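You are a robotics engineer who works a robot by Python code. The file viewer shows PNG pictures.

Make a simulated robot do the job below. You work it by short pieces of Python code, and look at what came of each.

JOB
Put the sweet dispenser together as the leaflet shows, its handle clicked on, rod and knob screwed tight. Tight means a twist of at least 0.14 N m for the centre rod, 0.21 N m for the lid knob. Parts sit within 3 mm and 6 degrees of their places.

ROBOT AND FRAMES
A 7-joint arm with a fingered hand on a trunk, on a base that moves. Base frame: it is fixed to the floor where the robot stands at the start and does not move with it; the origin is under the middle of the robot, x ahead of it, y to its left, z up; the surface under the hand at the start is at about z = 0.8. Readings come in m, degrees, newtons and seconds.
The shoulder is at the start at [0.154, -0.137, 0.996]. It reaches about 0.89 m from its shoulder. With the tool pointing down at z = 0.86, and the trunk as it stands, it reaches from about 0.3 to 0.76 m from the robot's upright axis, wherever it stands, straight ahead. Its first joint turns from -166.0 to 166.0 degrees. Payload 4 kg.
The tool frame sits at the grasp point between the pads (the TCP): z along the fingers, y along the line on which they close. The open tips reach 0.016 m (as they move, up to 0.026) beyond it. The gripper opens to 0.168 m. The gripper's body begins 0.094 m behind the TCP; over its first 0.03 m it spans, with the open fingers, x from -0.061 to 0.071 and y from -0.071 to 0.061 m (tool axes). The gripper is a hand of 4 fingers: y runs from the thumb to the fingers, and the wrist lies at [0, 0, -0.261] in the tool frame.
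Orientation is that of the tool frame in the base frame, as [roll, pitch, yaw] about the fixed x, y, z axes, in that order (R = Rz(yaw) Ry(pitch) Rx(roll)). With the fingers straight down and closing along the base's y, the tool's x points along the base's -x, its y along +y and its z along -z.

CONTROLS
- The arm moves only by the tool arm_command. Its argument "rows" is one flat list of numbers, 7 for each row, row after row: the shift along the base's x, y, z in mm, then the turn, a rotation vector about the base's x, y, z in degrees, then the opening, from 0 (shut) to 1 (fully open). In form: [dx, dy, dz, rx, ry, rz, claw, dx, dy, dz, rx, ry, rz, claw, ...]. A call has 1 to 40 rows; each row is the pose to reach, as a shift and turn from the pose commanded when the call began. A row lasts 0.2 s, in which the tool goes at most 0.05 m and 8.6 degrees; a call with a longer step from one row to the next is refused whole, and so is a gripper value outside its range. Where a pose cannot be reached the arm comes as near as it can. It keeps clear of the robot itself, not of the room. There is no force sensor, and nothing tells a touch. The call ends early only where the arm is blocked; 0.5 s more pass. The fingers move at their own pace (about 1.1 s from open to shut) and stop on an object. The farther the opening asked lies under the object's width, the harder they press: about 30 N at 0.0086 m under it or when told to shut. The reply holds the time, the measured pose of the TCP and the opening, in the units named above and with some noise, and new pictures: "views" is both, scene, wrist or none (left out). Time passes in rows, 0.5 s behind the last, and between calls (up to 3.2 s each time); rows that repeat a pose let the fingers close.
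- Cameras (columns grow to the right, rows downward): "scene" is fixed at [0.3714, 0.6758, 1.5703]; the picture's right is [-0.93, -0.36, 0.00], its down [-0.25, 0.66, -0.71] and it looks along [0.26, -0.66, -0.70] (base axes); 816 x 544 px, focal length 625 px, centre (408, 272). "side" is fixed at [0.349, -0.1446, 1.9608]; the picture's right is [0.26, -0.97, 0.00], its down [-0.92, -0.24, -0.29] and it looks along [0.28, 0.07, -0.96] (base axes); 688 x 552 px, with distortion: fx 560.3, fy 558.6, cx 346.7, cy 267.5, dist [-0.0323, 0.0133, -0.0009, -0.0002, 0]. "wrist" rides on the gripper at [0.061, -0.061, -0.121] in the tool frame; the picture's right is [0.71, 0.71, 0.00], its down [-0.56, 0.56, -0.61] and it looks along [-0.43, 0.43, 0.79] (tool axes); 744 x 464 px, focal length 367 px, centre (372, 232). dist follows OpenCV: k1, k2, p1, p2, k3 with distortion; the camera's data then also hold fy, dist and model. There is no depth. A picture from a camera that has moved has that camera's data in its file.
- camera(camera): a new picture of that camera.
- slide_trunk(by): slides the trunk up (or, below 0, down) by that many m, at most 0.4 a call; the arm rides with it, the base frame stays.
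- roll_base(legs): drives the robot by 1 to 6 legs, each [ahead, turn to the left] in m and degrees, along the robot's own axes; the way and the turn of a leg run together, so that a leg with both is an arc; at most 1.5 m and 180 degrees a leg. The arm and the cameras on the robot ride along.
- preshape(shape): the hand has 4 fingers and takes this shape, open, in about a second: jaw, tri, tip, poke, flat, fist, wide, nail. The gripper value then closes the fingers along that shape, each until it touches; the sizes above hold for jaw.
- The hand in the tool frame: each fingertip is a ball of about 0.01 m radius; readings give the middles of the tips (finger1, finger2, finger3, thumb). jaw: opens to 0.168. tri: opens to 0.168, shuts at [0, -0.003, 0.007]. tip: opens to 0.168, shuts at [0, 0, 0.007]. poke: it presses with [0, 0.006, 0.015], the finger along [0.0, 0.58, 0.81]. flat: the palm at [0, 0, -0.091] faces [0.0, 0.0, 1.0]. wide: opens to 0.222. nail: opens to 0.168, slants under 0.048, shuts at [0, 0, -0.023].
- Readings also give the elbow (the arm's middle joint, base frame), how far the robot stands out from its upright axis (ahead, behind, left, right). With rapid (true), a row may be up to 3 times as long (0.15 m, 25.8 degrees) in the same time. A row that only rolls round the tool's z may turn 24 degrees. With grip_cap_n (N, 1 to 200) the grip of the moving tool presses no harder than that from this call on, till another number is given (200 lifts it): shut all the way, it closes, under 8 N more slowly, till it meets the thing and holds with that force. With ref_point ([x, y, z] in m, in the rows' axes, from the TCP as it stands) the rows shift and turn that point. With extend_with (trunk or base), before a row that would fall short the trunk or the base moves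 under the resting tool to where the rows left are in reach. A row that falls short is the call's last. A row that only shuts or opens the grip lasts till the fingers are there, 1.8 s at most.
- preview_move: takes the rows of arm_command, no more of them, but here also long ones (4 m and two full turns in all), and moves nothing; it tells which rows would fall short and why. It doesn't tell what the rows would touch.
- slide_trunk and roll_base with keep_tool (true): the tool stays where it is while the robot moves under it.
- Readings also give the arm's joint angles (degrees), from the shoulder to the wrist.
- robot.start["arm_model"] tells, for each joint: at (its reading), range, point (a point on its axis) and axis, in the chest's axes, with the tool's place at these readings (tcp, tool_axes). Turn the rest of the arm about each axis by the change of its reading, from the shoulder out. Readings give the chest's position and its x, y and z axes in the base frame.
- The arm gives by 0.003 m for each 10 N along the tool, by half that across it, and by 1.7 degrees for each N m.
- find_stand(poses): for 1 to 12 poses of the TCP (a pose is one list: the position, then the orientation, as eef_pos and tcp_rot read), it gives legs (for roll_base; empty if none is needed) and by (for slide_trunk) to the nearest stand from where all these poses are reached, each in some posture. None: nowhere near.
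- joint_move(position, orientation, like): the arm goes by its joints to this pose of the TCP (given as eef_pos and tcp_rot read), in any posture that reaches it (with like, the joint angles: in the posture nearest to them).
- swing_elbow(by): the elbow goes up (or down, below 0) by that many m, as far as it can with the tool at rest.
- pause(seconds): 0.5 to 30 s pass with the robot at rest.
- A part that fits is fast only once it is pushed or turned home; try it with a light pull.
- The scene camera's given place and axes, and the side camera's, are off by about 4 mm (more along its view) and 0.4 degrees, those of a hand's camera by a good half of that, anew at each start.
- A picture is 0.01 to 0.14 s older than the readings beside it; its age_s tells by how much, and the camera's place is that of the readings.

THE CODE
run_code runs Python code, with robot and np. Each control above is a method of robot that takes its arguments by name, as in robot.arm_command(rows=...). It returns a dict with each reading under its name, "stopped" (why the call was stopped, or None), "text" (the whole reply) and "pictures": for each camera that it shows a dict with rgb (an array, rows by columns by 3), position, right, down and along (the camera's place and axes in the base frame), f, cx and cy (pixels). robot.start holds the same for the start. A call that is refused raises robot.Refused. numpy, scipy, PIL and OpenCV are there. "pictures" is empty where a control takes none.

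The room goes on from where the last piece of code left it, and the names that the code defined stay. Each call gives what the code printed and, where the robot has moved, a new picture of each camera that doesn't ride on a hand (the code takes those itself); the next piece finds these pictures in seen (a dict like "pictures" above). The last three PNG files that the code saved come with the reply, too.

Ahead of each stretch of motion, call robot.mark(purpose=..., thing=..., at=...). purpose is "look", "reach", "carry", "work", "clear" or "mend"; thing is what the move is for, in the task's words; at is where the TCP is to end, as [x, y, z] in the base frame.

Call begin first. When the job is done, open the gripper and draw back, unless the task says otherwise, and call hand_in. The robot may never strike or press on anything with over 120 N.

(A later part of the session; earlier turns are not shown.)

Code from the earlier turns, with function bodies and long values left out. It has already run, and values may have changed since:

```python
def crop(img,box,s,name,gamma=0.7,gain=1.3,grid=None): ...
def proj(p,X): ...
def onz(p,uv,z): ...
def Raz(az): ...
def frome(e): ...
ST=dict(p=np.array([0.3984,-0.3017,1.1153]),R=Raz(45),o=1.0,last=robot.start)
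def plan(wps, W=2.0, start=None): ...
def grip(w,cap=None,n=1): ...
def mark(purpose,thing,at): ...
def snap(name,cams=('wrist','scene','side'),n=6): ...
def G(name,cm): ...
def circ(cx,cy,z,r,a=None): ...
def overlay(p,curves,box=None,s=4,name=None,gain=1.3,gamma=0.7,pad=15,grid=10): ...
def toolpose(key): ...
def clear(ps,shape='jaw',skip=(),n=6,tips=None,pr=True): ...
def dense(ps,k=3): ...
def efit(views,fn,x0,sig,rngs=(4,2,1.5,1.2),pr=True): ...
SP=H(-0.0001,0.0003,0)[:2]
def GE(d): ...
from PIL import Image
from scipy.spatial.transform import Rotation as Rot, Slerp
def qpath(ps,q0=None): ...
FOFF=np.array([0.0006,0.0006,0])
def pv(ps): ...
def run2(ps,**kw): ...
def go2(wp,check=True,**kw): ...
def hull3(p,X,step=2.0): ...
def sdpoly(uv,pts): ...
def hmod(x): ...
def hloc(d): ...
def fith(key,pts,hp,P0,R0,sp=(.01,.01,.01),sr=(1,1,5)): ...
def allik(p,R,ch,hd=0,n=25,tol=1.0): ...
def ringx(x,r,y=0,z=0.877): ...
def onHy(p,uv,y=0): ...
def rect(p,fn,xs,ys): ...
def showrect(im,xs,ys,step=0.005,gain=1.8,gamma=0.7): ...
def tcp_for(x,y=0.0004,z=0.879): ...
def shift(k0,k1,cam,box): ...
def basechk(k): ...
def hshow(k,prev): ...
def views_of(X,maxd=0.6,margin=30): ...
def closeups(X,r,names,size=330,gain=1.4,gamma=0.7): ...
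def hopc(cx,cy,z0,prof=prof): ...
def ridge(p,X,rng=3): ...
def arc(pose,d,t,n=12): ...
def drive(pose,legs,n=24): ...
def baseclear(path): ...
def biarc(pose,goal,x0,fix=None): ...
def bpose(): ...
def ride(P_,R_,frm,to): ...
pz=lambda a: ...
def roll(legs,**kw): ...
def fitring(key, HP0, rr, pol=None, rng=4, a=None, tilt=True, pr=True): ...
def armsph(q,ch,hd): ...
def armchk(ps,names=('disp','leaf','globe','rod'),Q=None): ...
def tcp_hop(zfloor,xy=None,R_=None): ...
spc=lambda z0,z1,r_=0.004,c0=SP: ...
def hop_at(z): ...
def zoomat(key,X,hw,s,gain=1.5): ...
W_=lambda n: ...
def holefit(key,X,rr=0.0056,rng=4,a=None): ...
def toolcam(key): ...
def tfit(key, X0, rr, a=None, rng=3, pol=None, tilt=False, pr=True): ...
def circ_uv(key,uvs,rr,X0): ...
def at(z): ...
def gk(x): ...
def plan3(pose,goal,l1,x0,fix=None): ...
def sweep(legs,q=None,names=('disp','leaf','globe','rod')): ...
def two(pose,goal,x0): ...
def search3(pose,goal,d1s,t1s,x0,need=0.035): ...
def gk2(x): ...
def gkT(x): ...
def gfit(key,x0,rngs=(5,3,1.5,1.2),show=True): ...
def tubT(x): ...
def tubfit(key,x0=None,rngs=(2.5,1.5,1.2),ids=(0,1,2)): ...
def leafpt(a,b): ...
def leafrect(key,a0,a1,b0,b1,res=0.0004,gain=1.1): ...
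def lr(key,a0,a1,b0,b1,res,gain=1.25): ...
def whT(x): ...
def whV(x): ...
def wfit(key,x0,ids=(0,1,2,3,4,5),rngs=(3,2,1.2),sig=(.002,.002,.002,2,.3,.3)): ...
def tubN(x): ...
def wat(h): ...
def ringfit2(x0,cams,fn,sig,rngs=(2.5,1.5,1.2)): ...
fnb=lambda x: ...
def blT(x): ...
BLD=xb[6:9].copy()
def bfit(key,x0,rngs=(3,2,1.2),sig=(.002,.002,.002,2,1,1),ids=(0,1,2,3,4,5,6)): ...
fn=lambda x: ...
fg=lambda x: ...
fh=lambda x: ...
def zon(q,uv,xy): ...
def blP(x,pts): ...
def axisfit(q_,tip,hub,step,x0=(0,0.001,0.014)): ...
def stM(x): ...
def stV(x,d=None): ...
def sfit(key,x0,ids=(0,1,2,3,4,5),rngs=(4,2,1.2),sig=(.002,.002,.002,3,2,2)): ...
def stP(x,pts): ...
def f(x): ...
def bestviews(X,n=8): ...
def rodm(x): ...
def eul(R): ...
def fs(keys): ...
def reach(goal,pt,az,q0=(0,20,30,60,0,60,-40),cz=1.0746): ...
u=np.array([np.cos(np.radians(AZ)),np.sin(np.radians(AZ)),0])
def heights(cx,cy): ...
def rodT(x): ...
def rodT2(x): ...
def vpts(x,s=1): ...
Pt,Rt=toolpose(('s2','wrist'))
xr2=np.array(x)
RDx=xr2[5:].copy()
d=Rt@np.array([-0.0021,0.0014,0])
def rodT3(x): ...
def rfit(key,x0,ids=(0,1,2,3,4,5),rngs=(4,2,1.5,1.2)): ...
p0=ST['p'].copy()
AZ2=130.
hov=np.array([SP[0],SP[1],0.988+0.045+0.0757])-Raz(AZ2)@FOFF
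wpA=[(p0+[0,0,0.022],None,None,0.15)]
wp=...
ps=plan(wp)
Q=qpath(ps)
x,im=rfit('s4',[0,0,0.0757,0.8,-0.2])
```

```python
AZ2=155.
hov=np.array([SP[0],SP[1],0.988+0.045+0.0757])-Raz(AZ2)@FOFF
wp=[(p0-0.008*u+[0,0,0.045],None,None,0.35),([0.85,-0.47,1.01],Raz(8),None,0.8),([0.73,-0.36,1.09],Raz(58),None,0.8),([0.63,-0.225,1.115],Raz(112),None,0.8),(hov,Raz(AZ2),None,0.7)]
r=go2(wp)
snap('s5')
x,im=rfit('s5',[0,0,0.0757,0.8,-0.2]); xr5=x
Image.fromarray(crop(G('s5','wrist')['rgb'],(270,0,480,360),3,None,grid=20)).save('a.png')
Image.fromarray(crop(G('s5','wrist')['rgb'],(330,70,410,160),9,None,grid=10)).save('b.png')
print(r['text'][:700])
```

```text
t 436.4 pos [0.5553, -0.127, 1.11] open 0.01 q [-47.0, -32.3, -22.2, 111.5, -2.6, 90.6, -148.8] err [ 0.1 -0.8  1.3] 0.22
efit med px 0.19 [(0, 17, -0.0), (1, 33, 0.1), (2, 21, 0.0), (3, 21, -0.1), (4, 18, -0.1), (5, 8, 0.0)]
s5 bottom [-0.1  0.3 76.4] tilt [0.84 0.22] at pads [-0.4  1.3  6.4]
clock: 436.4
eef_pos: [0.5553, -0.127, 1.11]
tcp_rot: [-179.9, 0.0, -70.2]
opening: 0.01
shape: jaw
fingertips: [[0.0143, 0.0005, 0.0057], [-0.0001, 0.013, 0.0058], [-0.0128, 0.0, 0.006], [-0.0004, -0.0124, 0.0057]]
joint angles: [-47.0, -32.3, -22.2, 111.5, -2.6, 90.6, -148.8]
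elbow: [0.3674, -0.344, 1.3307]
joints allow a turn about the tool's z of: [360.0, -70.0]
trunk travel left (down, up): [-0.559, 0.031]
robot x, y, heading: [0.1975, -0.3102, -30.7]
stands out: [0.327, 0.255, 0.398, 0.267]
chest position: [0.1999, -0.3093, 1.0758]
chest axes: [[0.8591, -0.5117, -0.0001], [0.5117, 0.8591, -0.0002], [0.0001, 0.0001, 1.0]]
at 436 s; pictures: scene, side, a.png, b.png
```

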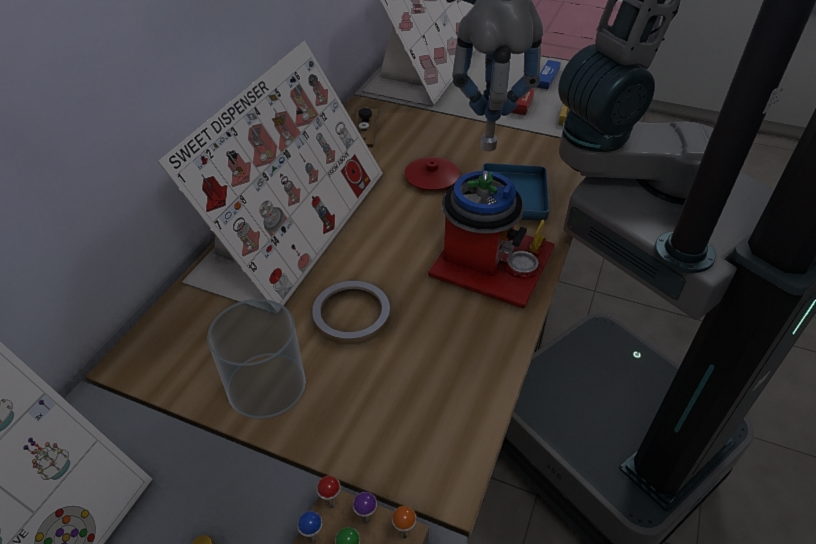

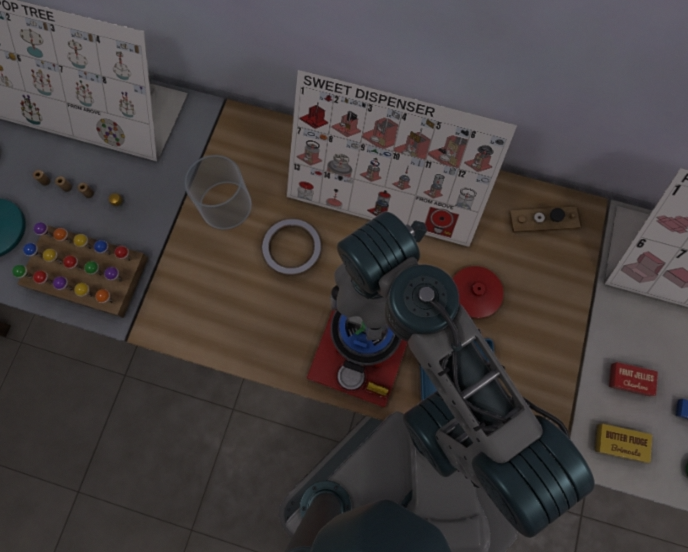

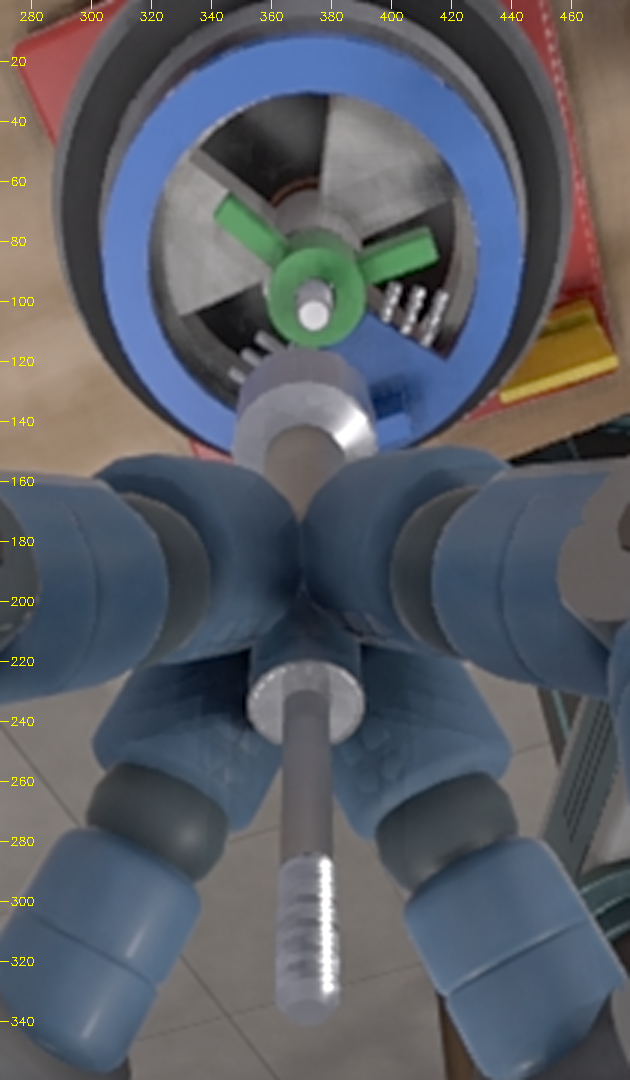

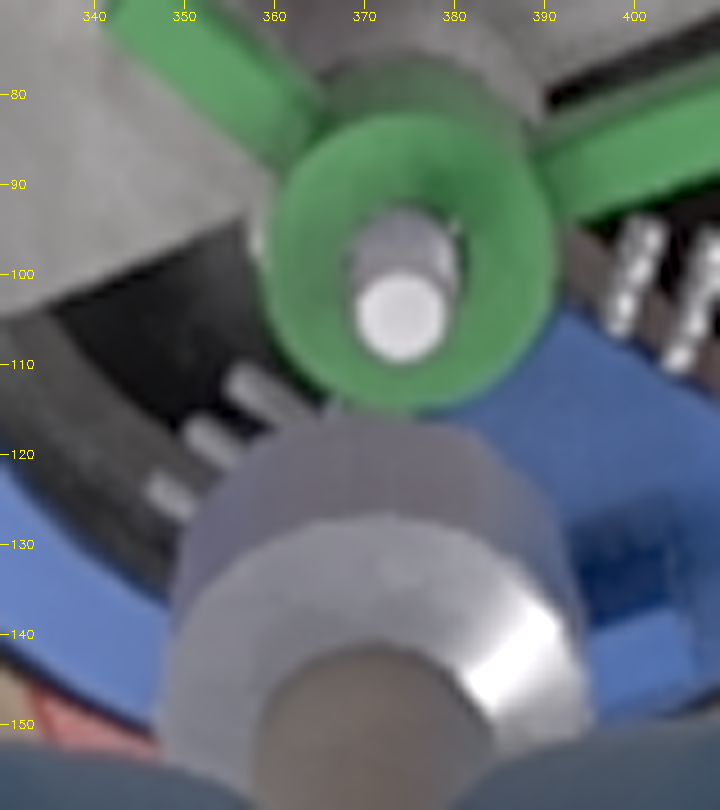

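```python
tc=toolcam('s5'); Pt,Rt=toolpose(('s5','wrist')); print(Pt,Rt[:,2])
for z in (0.120,0.122,0.124): print(z,(onz(tc,np.array([374.1,104.6]),z)*1e3).round(1))
def ringT(x):
    cx,cy,zt,ax,ay=x[:5]; R_=Rot.from_rotvec(np.radians([ax,ay,0])).as_matrix(); o=np.array([cx,cy,zt]); ro,ri,sa=BLD
    cur=[circ(0,0,0,ri,-45+np.arange(-100,101,3)),circ(0,0,0,ro,45+np.arange(-15,40,2)),circ(0,0,0,ro,225+np.arange(-40,16,2)),circ(0,0,-0.019,0.011,-45+np.arange(-100,101,8))]
    return [o+cv@R_.T for cv in cur]
def rgfit(key,x0,ids=(0,1,2),rngs=(3,2,1.2)):
    tc=toolcam(key); x=efit([(tc,list(ids))],ringT,x0,[.002,.002,.002,.3,.3],rngs=rngs); print(key,'ring',(x[:3]*1e3).round(1),x[3:].round(1)); return x,overlay(tc,ringT(x),box=(260,0,490,200),s=4,grid=20)
xg,im=rgfit('s5',[0.002,0.002,0.154,0,0]); Image.fromarray(im).save('a.png'); print(BLD)
for cm in('scene','side'):
    q_=G('s5',cm); print(cm,proj(q_,np.array([[*SP[:2],0.988],[*SP[:2],1.0335],[*SP[:2],1.049]])).round(1).tolist())
Image.fromarray(zoomat(('s5','scene'),[*SP[:2],1.01],40,10,gain=2.2)).save('b.png')
```

```text
[ 0.55448966 -0.12417134  1.11030139] [-0.00053248  0.00195427 -1.0000374 ]
0.12 [  3.7  -0.5 120. ]
0.122 [  3.2  -0.  122. ]
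0.124 [  2.7   0.5 124. ]
efit med px 0.13 [(0, 61, 0.0), (1, 25, 0.0), (2, 26, -0.0)]
s5 ring [  1.6   1.3 154. ] [ 0. -0.]
[ 0.05000004  0.03973767 38.33816522]
scene [[485.3, 171.3], [487.7, 147.0], [488.5, 138.4]]
side [[367.6, 320.9], [368.6, 315.4], [369.0, 313.4]]
at 436 s; pictures: a.png, b.png
```

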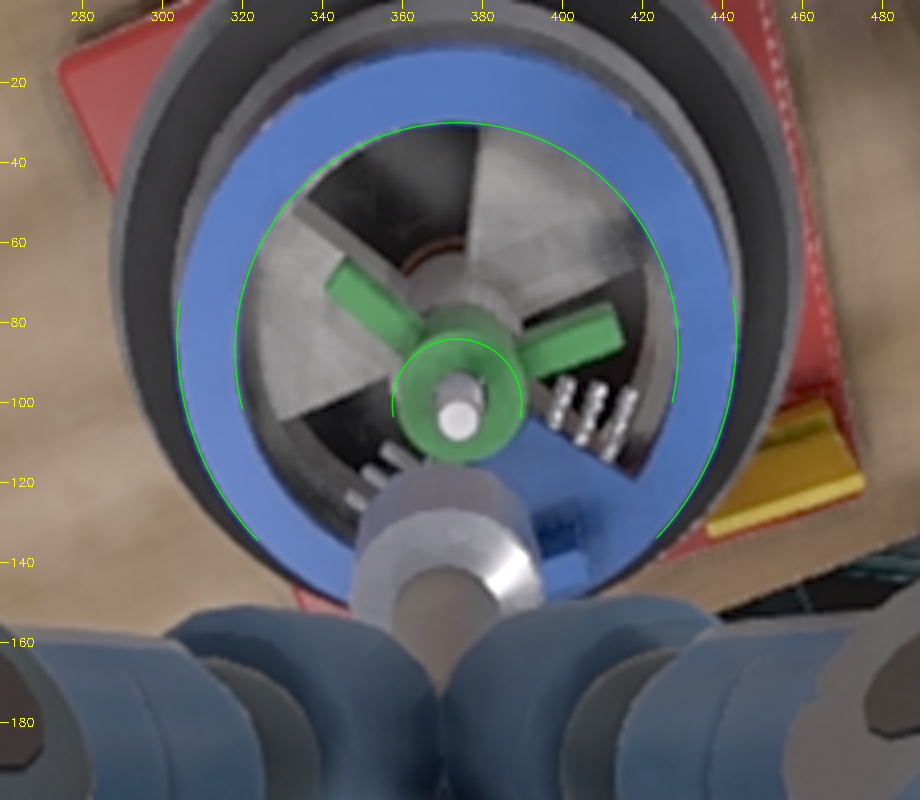

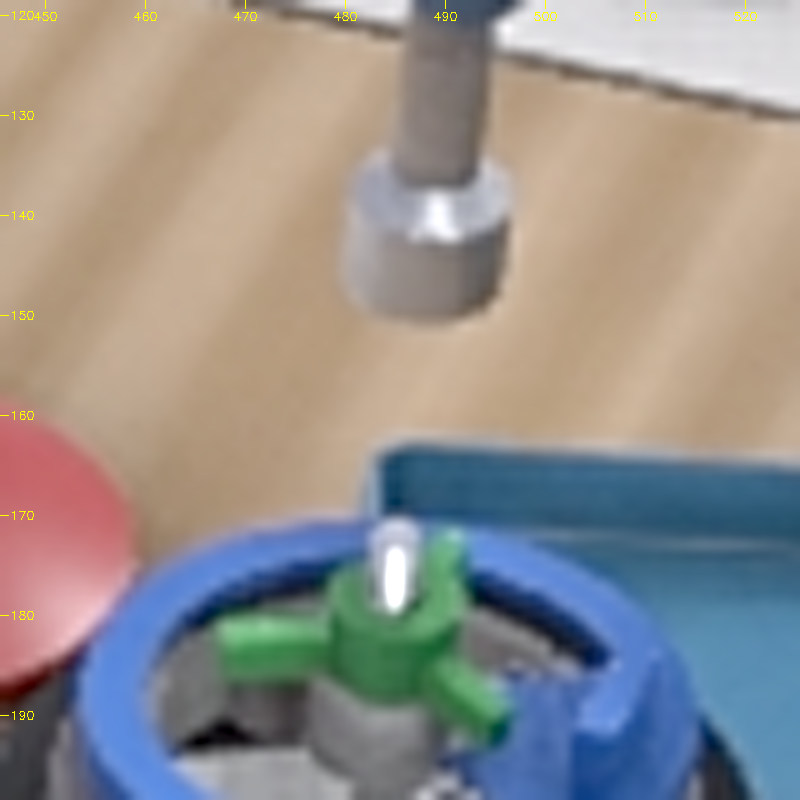

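```python
d=Rt@np.array([0.0033,-0.0004,0]); d[2]=0
p1=ST['p']+d+[0,0,-0.0405]
r=go2([(ST['p']+d+[0,0,-0.02],None,None,0.3),(p1,None,None,0.2)])
snap('s6')
x,im=rfit('s6',xr5); xr6=x
xg,im=rgfit('s6',[-0.0017,0.0017,0.1135,0,0]); Image.fromarray(im).save('a.png')
Image.fromarray(zoomat(('s6','scene'),[*SP[:2],0.99],30,13,gain=2.2)).save('b.png')
print('spindle-socket',((xg[:2]+[0.0017,-0.0014]-x[:2])*1e3).round(1),'gap',(xg[2]-0.0324-x[2])*1e3)
```

```text
t 438.2 pos [0.5564, -0.1296, 1.0707] open 0.0103 q [-43.2, -37.7, -21.6, 118.9, -1.2, 82.6, -148.5] err [-0.3 -0.4  2.5] 0.2
efit med px 0.22 [(0, 19, 0.1), (1, 27, -0.0), (2, 21, -0.0), (3, 21, 0.0), (4, 19, -0.0), (5, 8, 0.0)]
s6 bottom [ 0.1  0.6 76.4] tilt [0.58 0.37] at pads [-0.4  1.3  6.4]
efit med px 0.13 [(0, 64, 0.0), (1, 23, -0.0), (2, 24, -0.0)]
s6 ring [ -1.4   2.1 114.2] [-0.  0.]
spindle-socket [0.2 0.1] gap 5.418625283279494
at 438 s; pictures: scene, side, a.png, b.png
```

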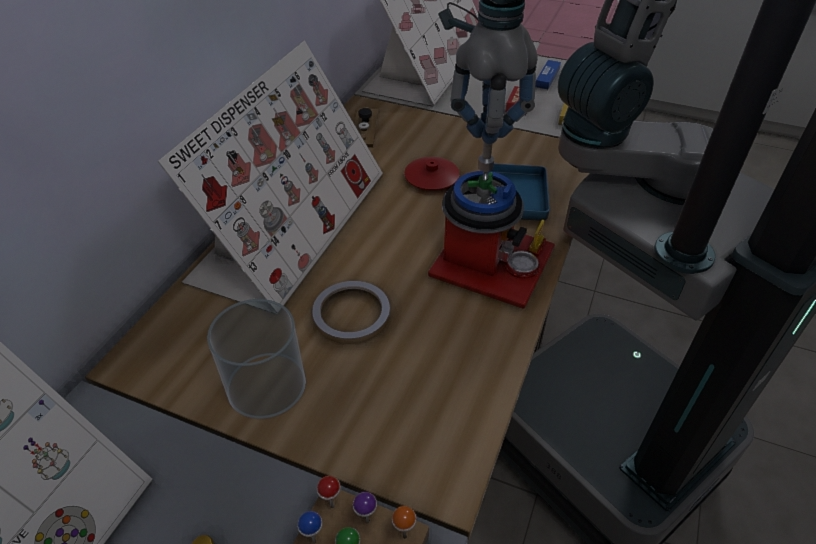

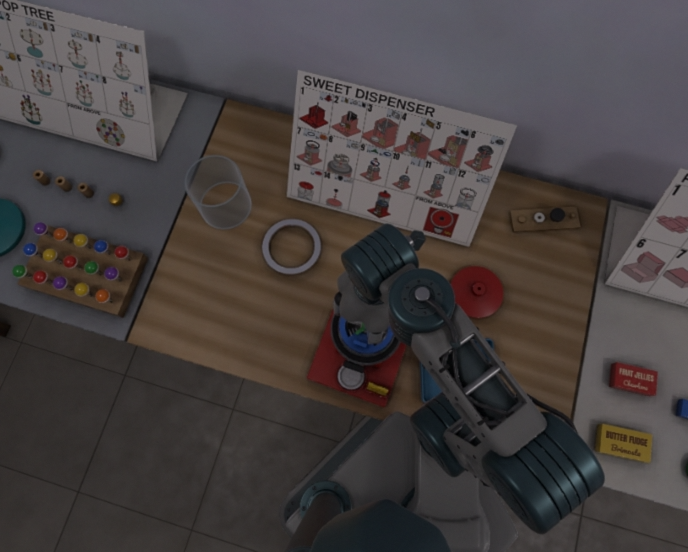

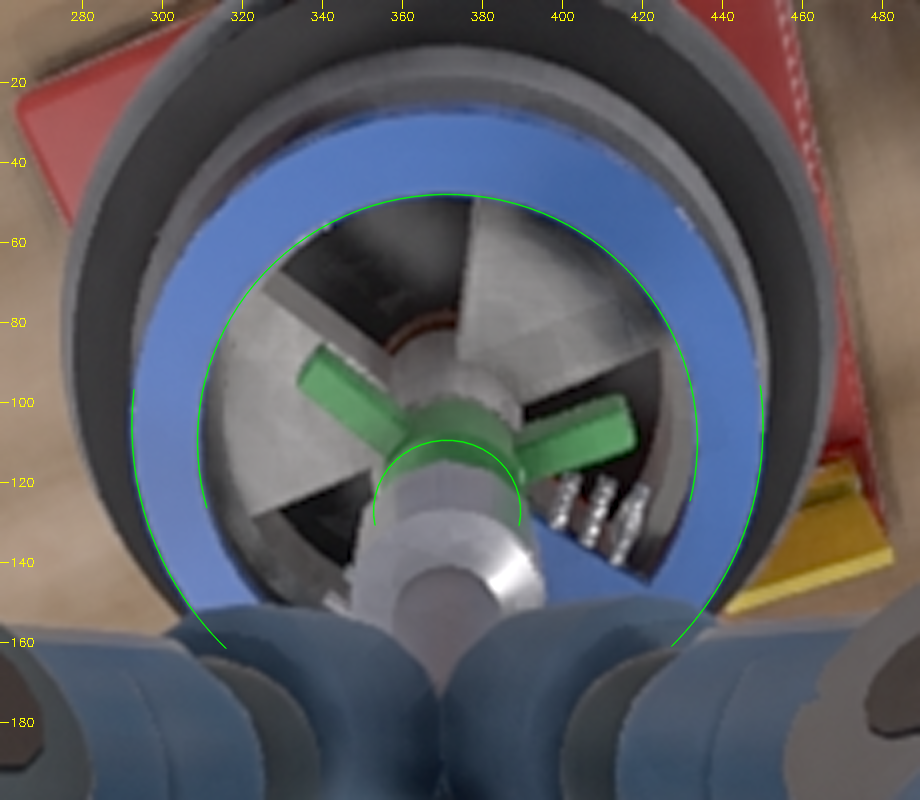

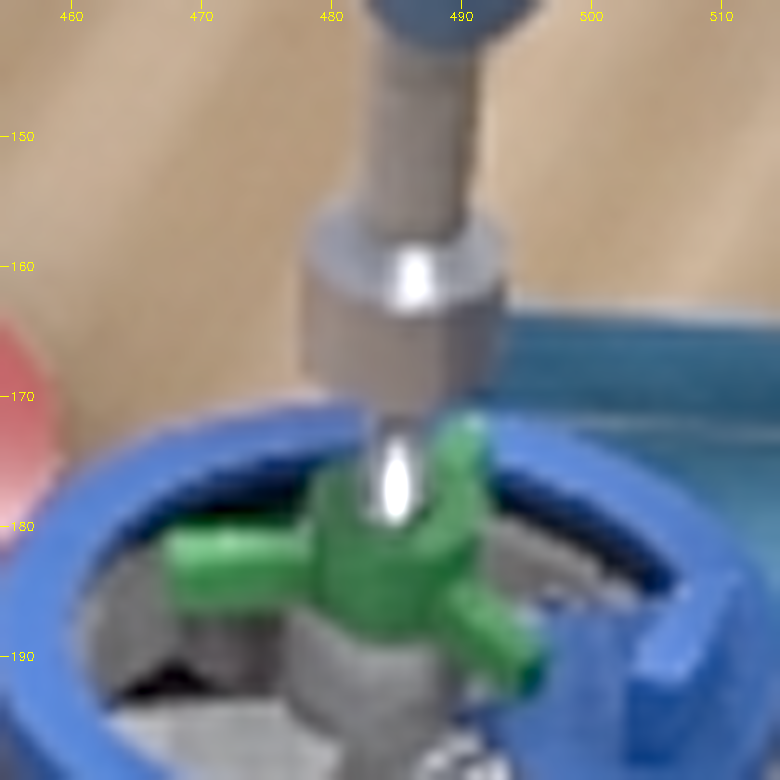

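```python
p1=ST['p']+[0,0,-0.0095]
r=go2([(p1,None,None,0.06)])
snap('s7')
x,im=rfit('s7',xr6); xr7=x
xg,im=rgfit('s7',[-0.0014,0.0021,0.105,0,0]); Image.fromarray(im).save('a.png')
Image.fromarray(zoomat(('s7','scene'),[*SP[:2],0.99],30,13,gain=2.2)).save('b.png')
print('spindle-socket',((xg[:2]+[0.0017,-0.0014]-x[:2])*1e3).round(1),'gap',(xg[2]-0.0324-x[2])*1e3); print(r['fingertips'])
```

```text
t 439.9 pos [0.5557, -0.1293, 1.0594] open 0.0103 q [-43.1, -38.2, -21.6, 120.8, -0.9, 80.7, -148.4] err [-1.  -0.1  0.7] 0.2
efit med px 0.19 [(0, 16, 0.1), (1, 30, -0.0), (2, 21, -0.0), (3, 21, 0.0), (4, 20, -0.1), (5, 8, -0.1)]
s7 bottom [ 0.2  0.5 75.9] tilt [0.55 0.31] at pads [-0.2  1.1  5.9]
efit med px 0.12 [(0, 64, 0.0), (1, 22, 0.0), (2, 22, -0.0)]
s7 ring [ -0.9   1.2 104.5] [-0.  0.]
spindle-socket [ 0.6 -0.6] gap -3.8361780017805156
[[0.0143, 0.0005, 0.0057], [0.0005, 0.0133, 0.005], [-0.0128, 0.0, 0.006], [-0.0004, -0.0124, 0.0057]]
at 440 s; pictures: scene, side, a.png, b.png
```

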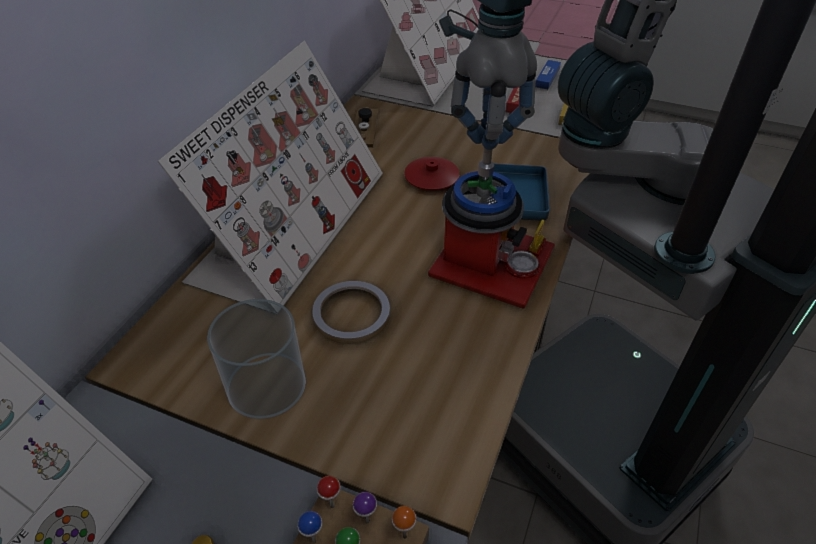

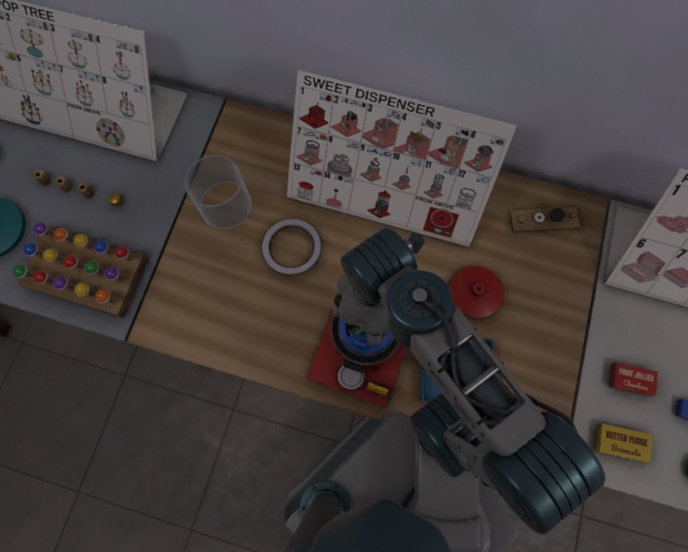

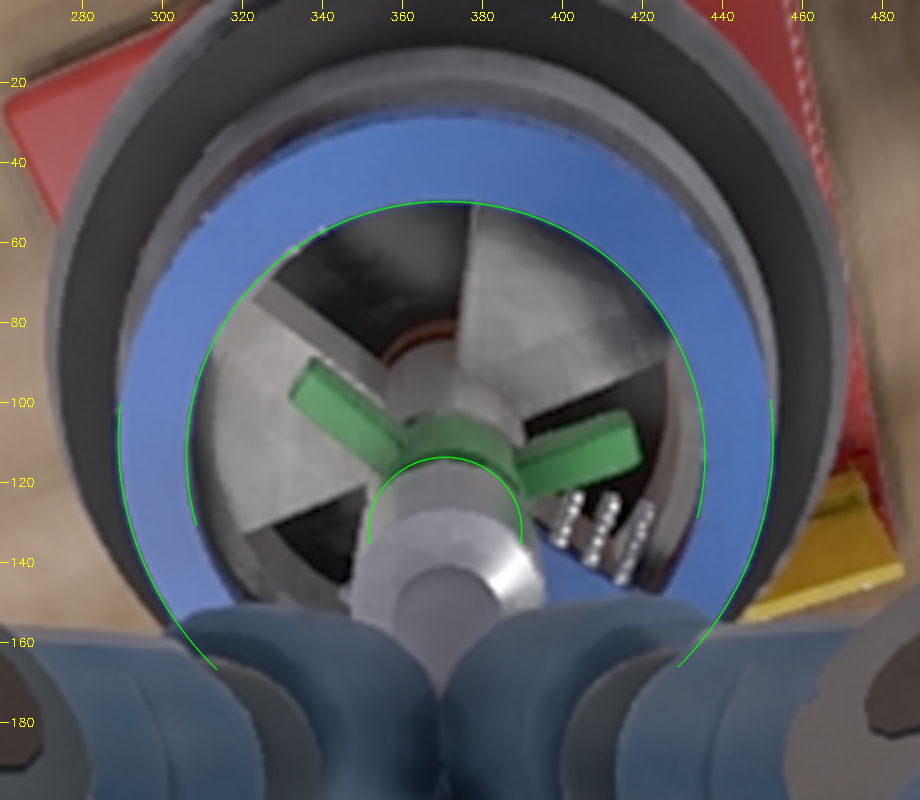

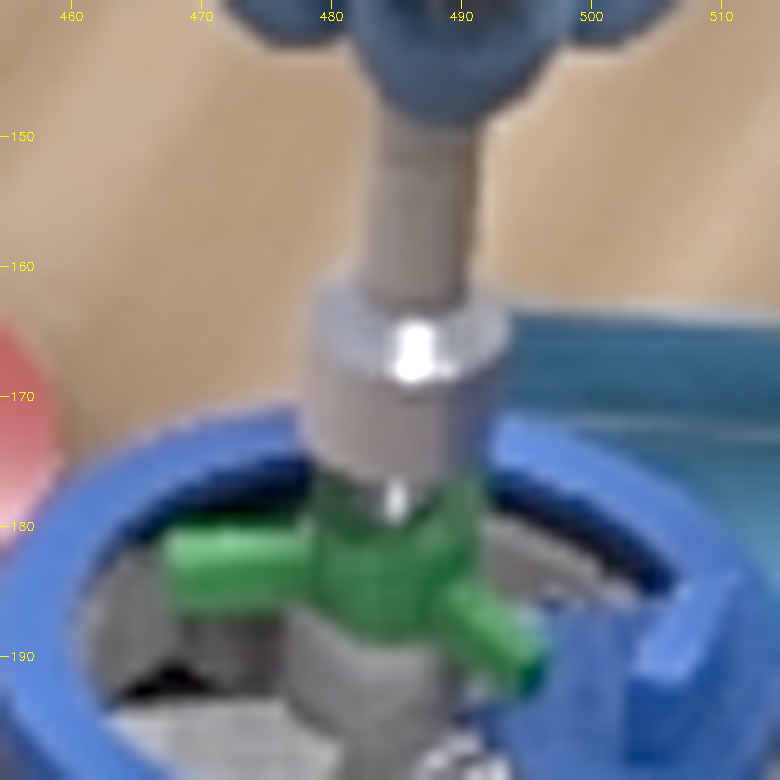

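```python
p1=ST['p']+[0.0005,-0.0002,-0.0055]
r=go2([(p1,None,None,0.05)])
snap('s8')
x,im=rfit('s8',xr7); xr8=x
xg,im=rgfit('s8',[-0.0014,0.0018,0.100,0,0]); Image.fromarray(im).save('a.png')
Image.fromarray(zoomat(('s8','scene'),[*SP[:2],0.99],30,13,gain=2.2)).save('b.png')
print('spindle-socket',((xg[:2]+[0.0017,-0.0014]-x[:2])*1e3).round(1),'gap',(xg[2]-0.0324-x[2])*1e3); print(r['fingertips'])
```

```text
t 441.5 pos [0.5553, -0.1289, 1.0556] open 0.0101 q [-43.0, -38.2, -21.5, 121.7, -1.2, 79.7, -148.4] err [-1.9  0.5  2.4] 0.2
efit med px 0.24 [(0, 17, 0.3), (1, 27, -0.1), (2, 21, -0.0), (3, 21, 0.1), (4, 20, -0.1), (5, 8, 0.0)]
s8 bottom [-0.2  0.7 75.9] tilt [0.26 0.04] at pads [-0.2  1.   5.9]
efit med px 0.11 [(0, 63, 0.0), (1, 20, -0.0), (2, 25, -0.1)]
s8 ring [-0.8  1.3 99.6] [-0.   0.1]
spindle-socket [ 1.1 -0.8] gap -8.65411040876704
[[0.0143, 0.0005, 0.0057], [-0.0001, 0.0135, 0.0052], [-0.0128, 0.0, 0.006], [-0.0006, -0.0132, 0.0062]]
at 441 s; pictures: scene, side, a.png, b.png
```

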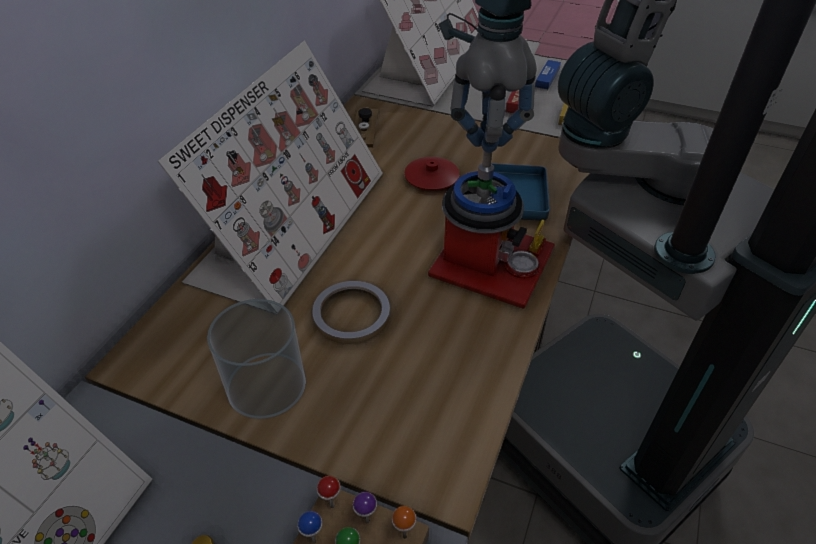

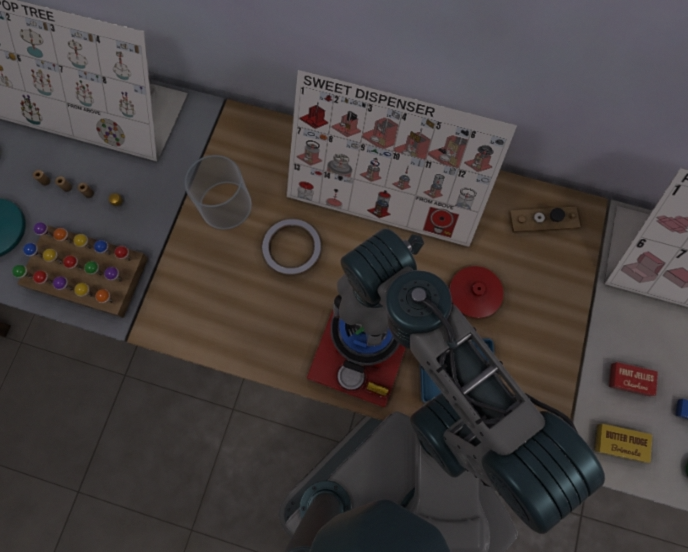

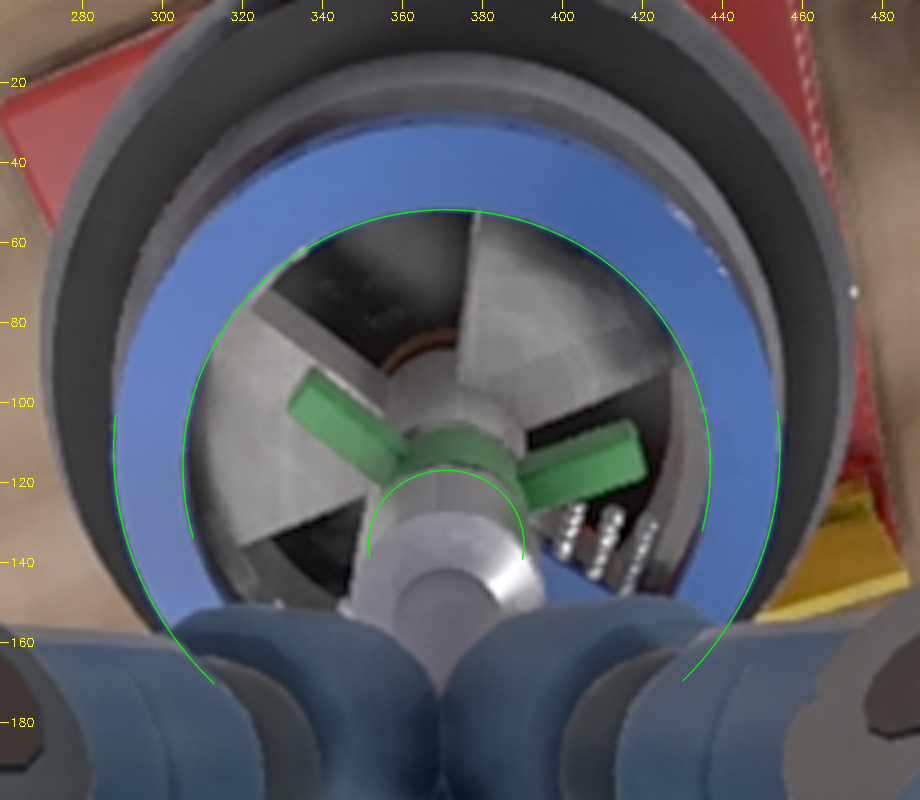

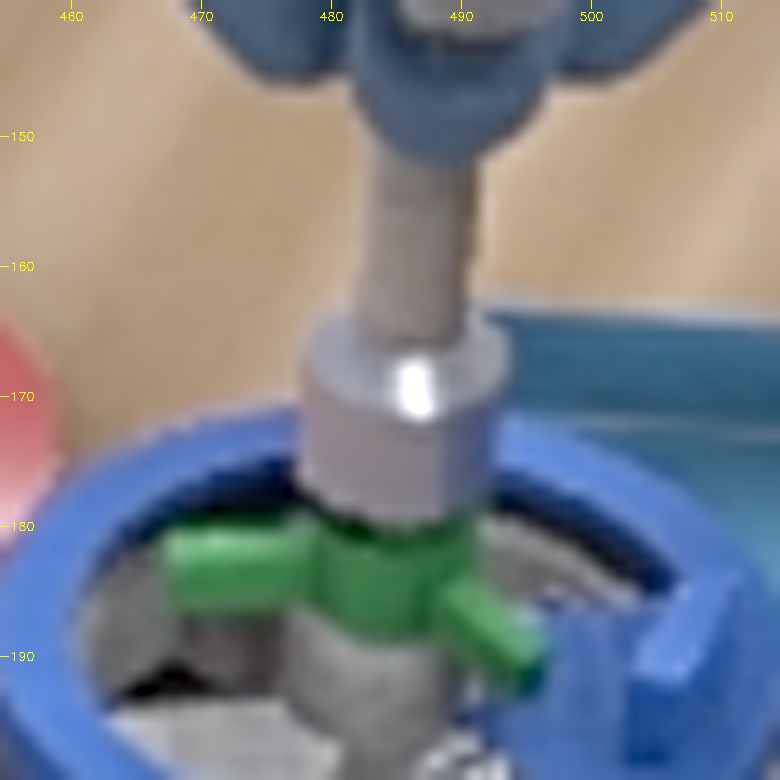

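```python
def screwrows(az0,daz,dz,off,step=16.,pre=0.):
    n=int(np.ceil(abs(daz)/step)); ax=ST['p']+ST['R']@off; out=[]
    for k in range(1,n+1):
        R_=Raz(az0+daz*k/n); out.append((ax-R_@off+[0,0,dz*k/n+pre*min(1,k/2)],R_,ST['o']))
    return out
def yawerr(r): return float(Rot.from_matrix(frome(r['tcp_rot'])@ST['R'].T).as_rotvec(degrees=True)[2])
def rodstate(key,az):
    global xr8
    snap(key); x,im=rfit(key,xr8,ids=(1,2,3,4,5)); xr8=x
    o=Raz(az).T@np.array([-0.0017,0.0011,0]); 
    xg,im=rgfit(key,[x[0]+o[0],x[1]+o[1],ZG[0],0,0],ids=(1,2) if False else (0,1,2)); ZG[0]=xg[2]
    print('spindle-socket',((xg[:2]-o[:2]-x[:2])*1e3).round(1),'gap',round((xg[2]-0.0324-x[2])*1e3,2),'yaw err',round(yawerr(ST['last']),2),ST['last']['fingertips']); return im
ZG=[0.098]; print('yaw err before',yawerr(ST['last']))
off=FOFF+np.array([-0.0001,0.0006,0]); AZ=155.
mark('work','centre rod',ST['p']+[0,0,-0.004])
ps=screwrows(AZ,-96,-0.0008,off,pre=-0.002)
try: r=run2(ps)
except robot.Refused as e:
    print('refused',e); ps=screwrows(AZ,-96,-0.0008,off,step=8,pre=-0.002); r=run2(ps)
AZ-=96
im=rodstate('s9',AZ); Image.fromarray(im).save('a.png')
Image.fromarray(zoomat(('s9','scene'),[*SP[:2],0.99],30,13,gain=2.2)).save('b.png')
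```

```text
yaw err before -1.0341786053642695e-14
t 443.2 pos [0.5566, -0.1295, 1.0547] open 0.0102 q [-57.2, -14.5, -26.1, 125.5, 0.1, 80.2, -63.0] err [-0.5  1.8  4.3] 0.46
efit med px 0.19 [(1, 26, -0.1), (2, 21, 0.0), (3, 21, 0.2), (4, 18, 0.0), (5, 11, 0.6)]
s9 bottom [ 0.3  1.  75.7] tilt [0.13 0.45] at pads [-0.2  1.1  5.7]
efit med px 0.14 [(0, 42, 0.0), (1, 23, 0.0), (2, 22, -0.0)]
s9 ring [ 2.5  1.7 99.1] [0. 0.]
spindle-socket [ 0.7 -0.7] gap -9.04 yaw err -0.1 [[0.0143, 0.0005, 0.0057], [-0.0001, 0.0135, 0.0052], [-0.0128, 0.0, 0.006], [-0.0001, -0.0124, 0.0059]]
at 443 s; pictures: scene, side, a.png, b.png
```

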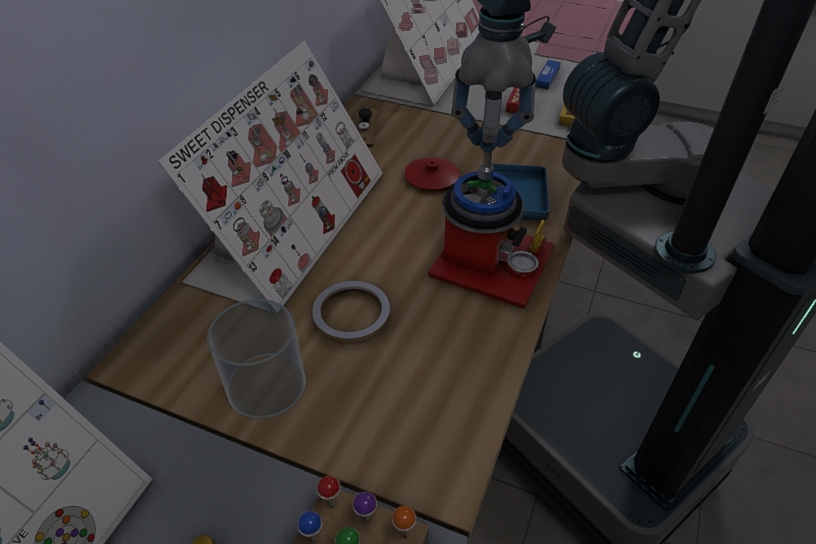

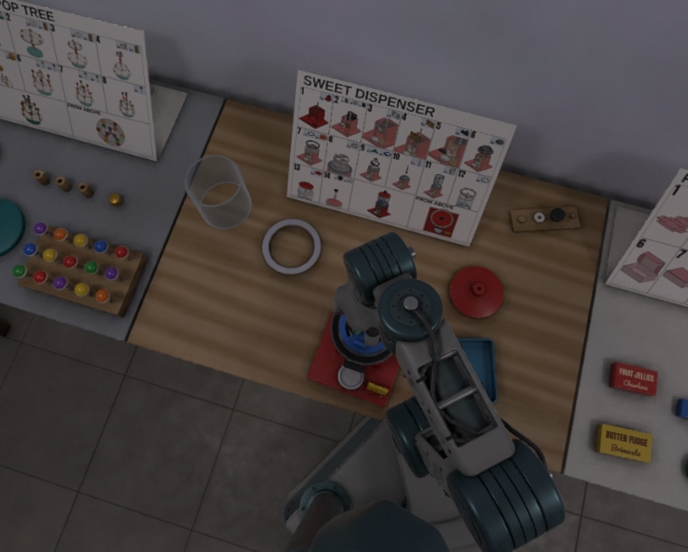

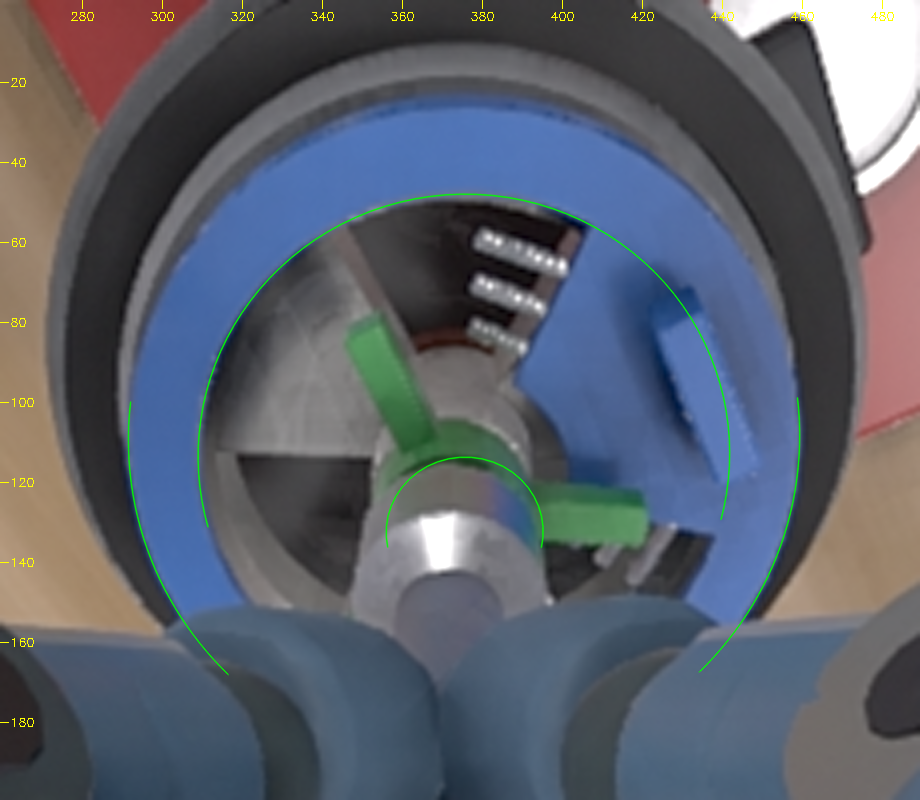

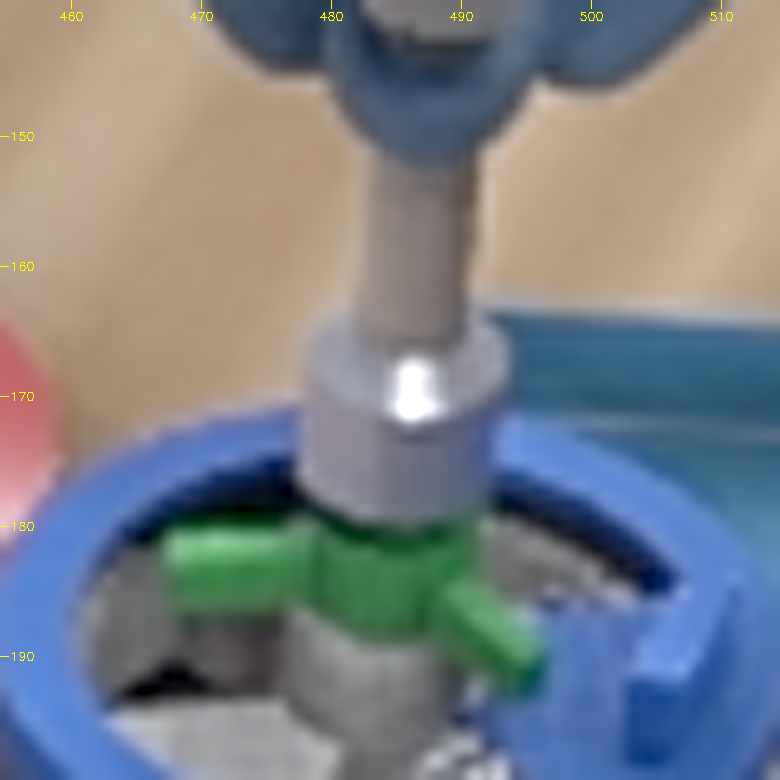

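```python
ps=screwrows(AZ,-112,-0.0003,off); r=run2(ps); AZ-=112
im=rodstate('s10',AZ); Image.fromarray(im).save('a.png')
Image.fromarray(zoomat(('s10','scene'),[*SP[:2],0.99],30,13,gain=2.2)).save('b.png'); print(r['joints allow a turn about the tool\'s z of'])
```

```text
t 445.3 pos [0.5552, -0.1299, 1.0542] open 0.0101 q [-76.3, 20.0, -25.4, 124.9, -0.5, 80.5, 34.1] err [0.2 0.7 4.1] 0.0
efit med px 0.19 [(1, 29, 0.1), (2, 21, -0.1), (3, 21, 0.2), (4, 19, -0.1), (5, 7, -0.2)]
s10 bottom [-0.2  1.  75.5] tilt [-0.06 -0.07] at pads [-0.1  0.9  5.5]
efit med px 0.1 [(0, 46, -0.0), (1, 22, -0.0), (2, 27, 0.0)]
s10 ring [ 1.3 -1.4 98.5] [-0. -0.]
spindle-socket [ 0.7 -0.6] gap -9.39 yaw err 0.0 [[0.0143, 0.0005, 0.0057], [0.0, 0.0132, 0.0044], [-0.0128, 0.0, 0.006], [0.0002, -0.0126, 0.0061]]
[120.0, -230.0]
at 445 s; pictures: scene, side, a.png, b.png
```

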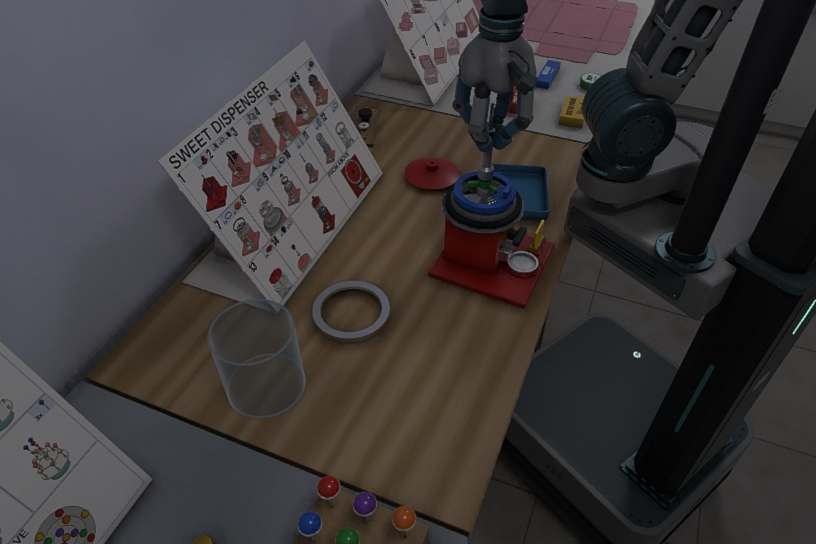

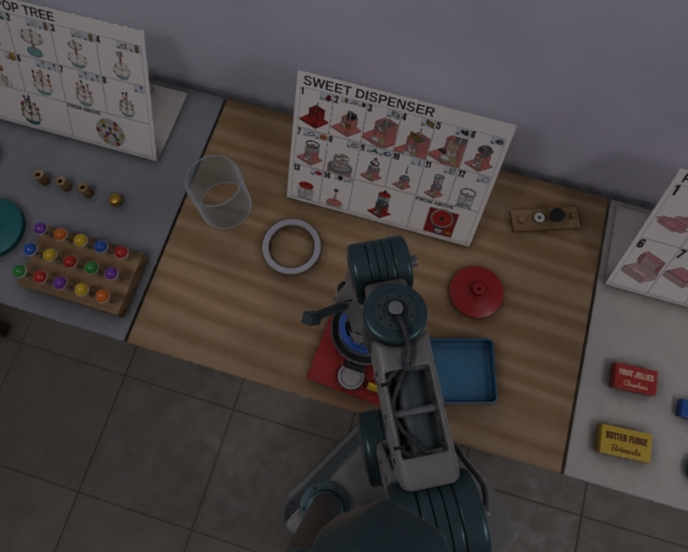

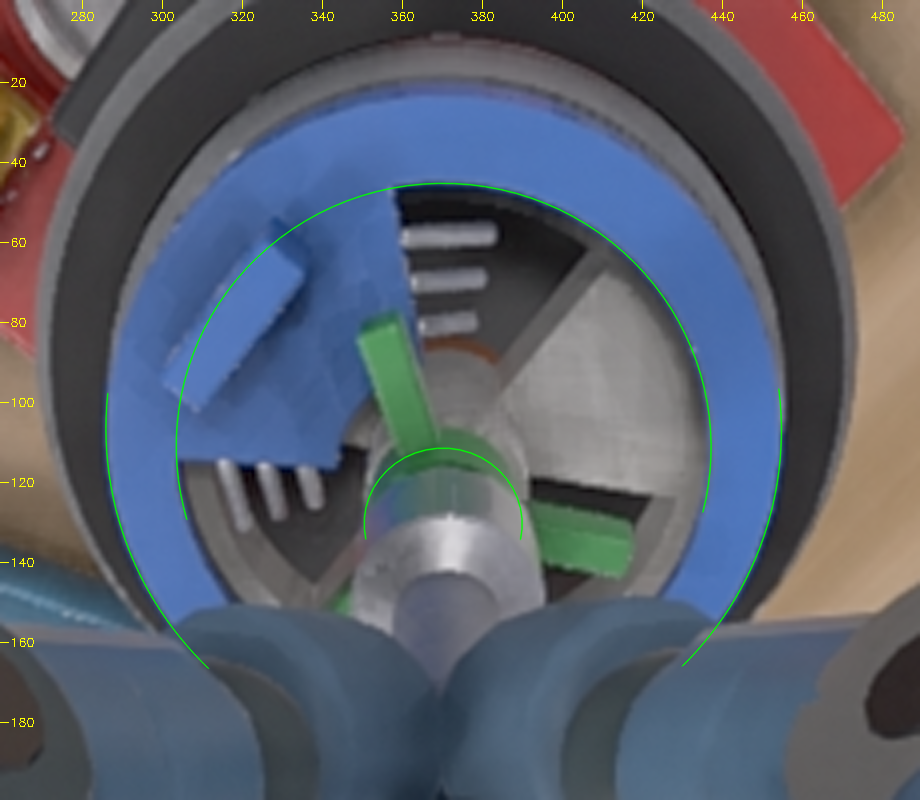

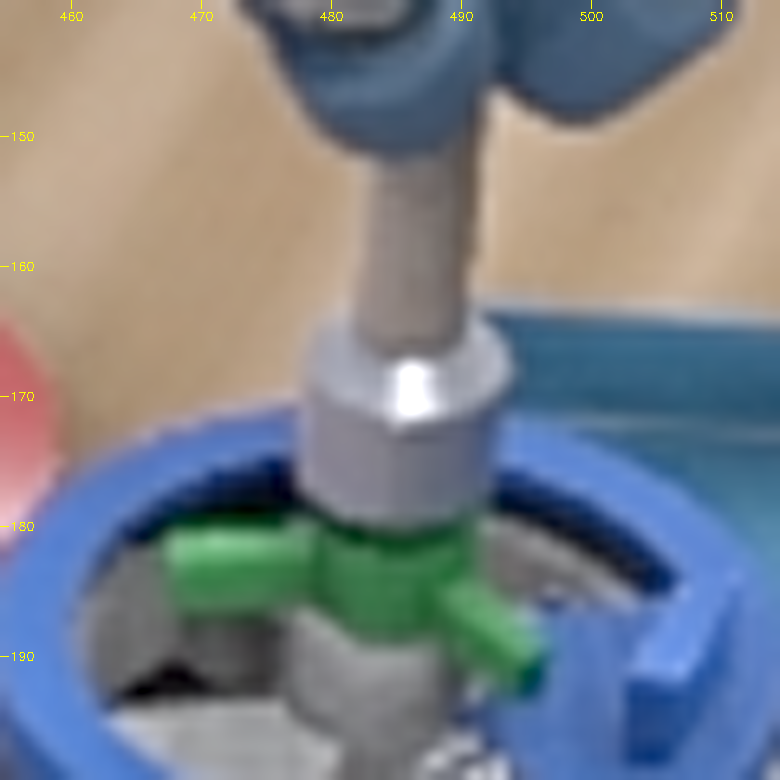

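```python
ps=screwrows(AZ,-112,-0.0002,off); print(pv(ps)[:200]); r=run2(ps); AZ-=112
im=rodstate('s11',AZ); Image.fromarray(im).save('a.png')
Image.fromarray(zoomat(('s11','scene'),[*SP[:2],0.99],30,13,gain=2.2)).save('b.png'); print(r['joints allow a turn about the tool\'s z of'])
```

```text
every row is in reach
fingertips at the last pose, as now bent (base frame): [[0.568, -0.136, 1.045], [0.549, -0.14, 1.046], [0.545, -0.123, 1.045], [0.562, -0.118, 1.045]]
t 447.2 pos [0.5543, -0.1288, 1.0542] open 0.0101 q [-91.7, 45.1, -20.0, 120.8, -0.9, 79.0, 136.9] err [-2.2  0.2  4.3] 0.2
efit med px 0.13 [(1, 30, -0.0), (2, 21, 0.1), (3, 21, 0.1), (4, 11, -0.2), (5, 10, 0.1)]
s11 bottom [-0.2  1.1 76.3] tilt [0.14 0.21] at pads [-0.5  1.2  6.3]
efit med px 0.14 [(0, 67, 0.1), (1, 19, -0.2), (2, 24, -0.1)]
s11 ring [-1.5  0.2 98.4] [-0.1  0.1]
spindle-socket [ 0.8 -0.7] gap -10.25 yaw err 0.0 [[0.0143, 0.0005, 0.0057], [0.0, 0.0132, 0.0044], [-0.0128, 0.0, 0.006], [0.0002, -0.0126, 0.0061]]
[10.0, -350.0]
at 447 s; pictures: scene, side, a.png, b.png
```

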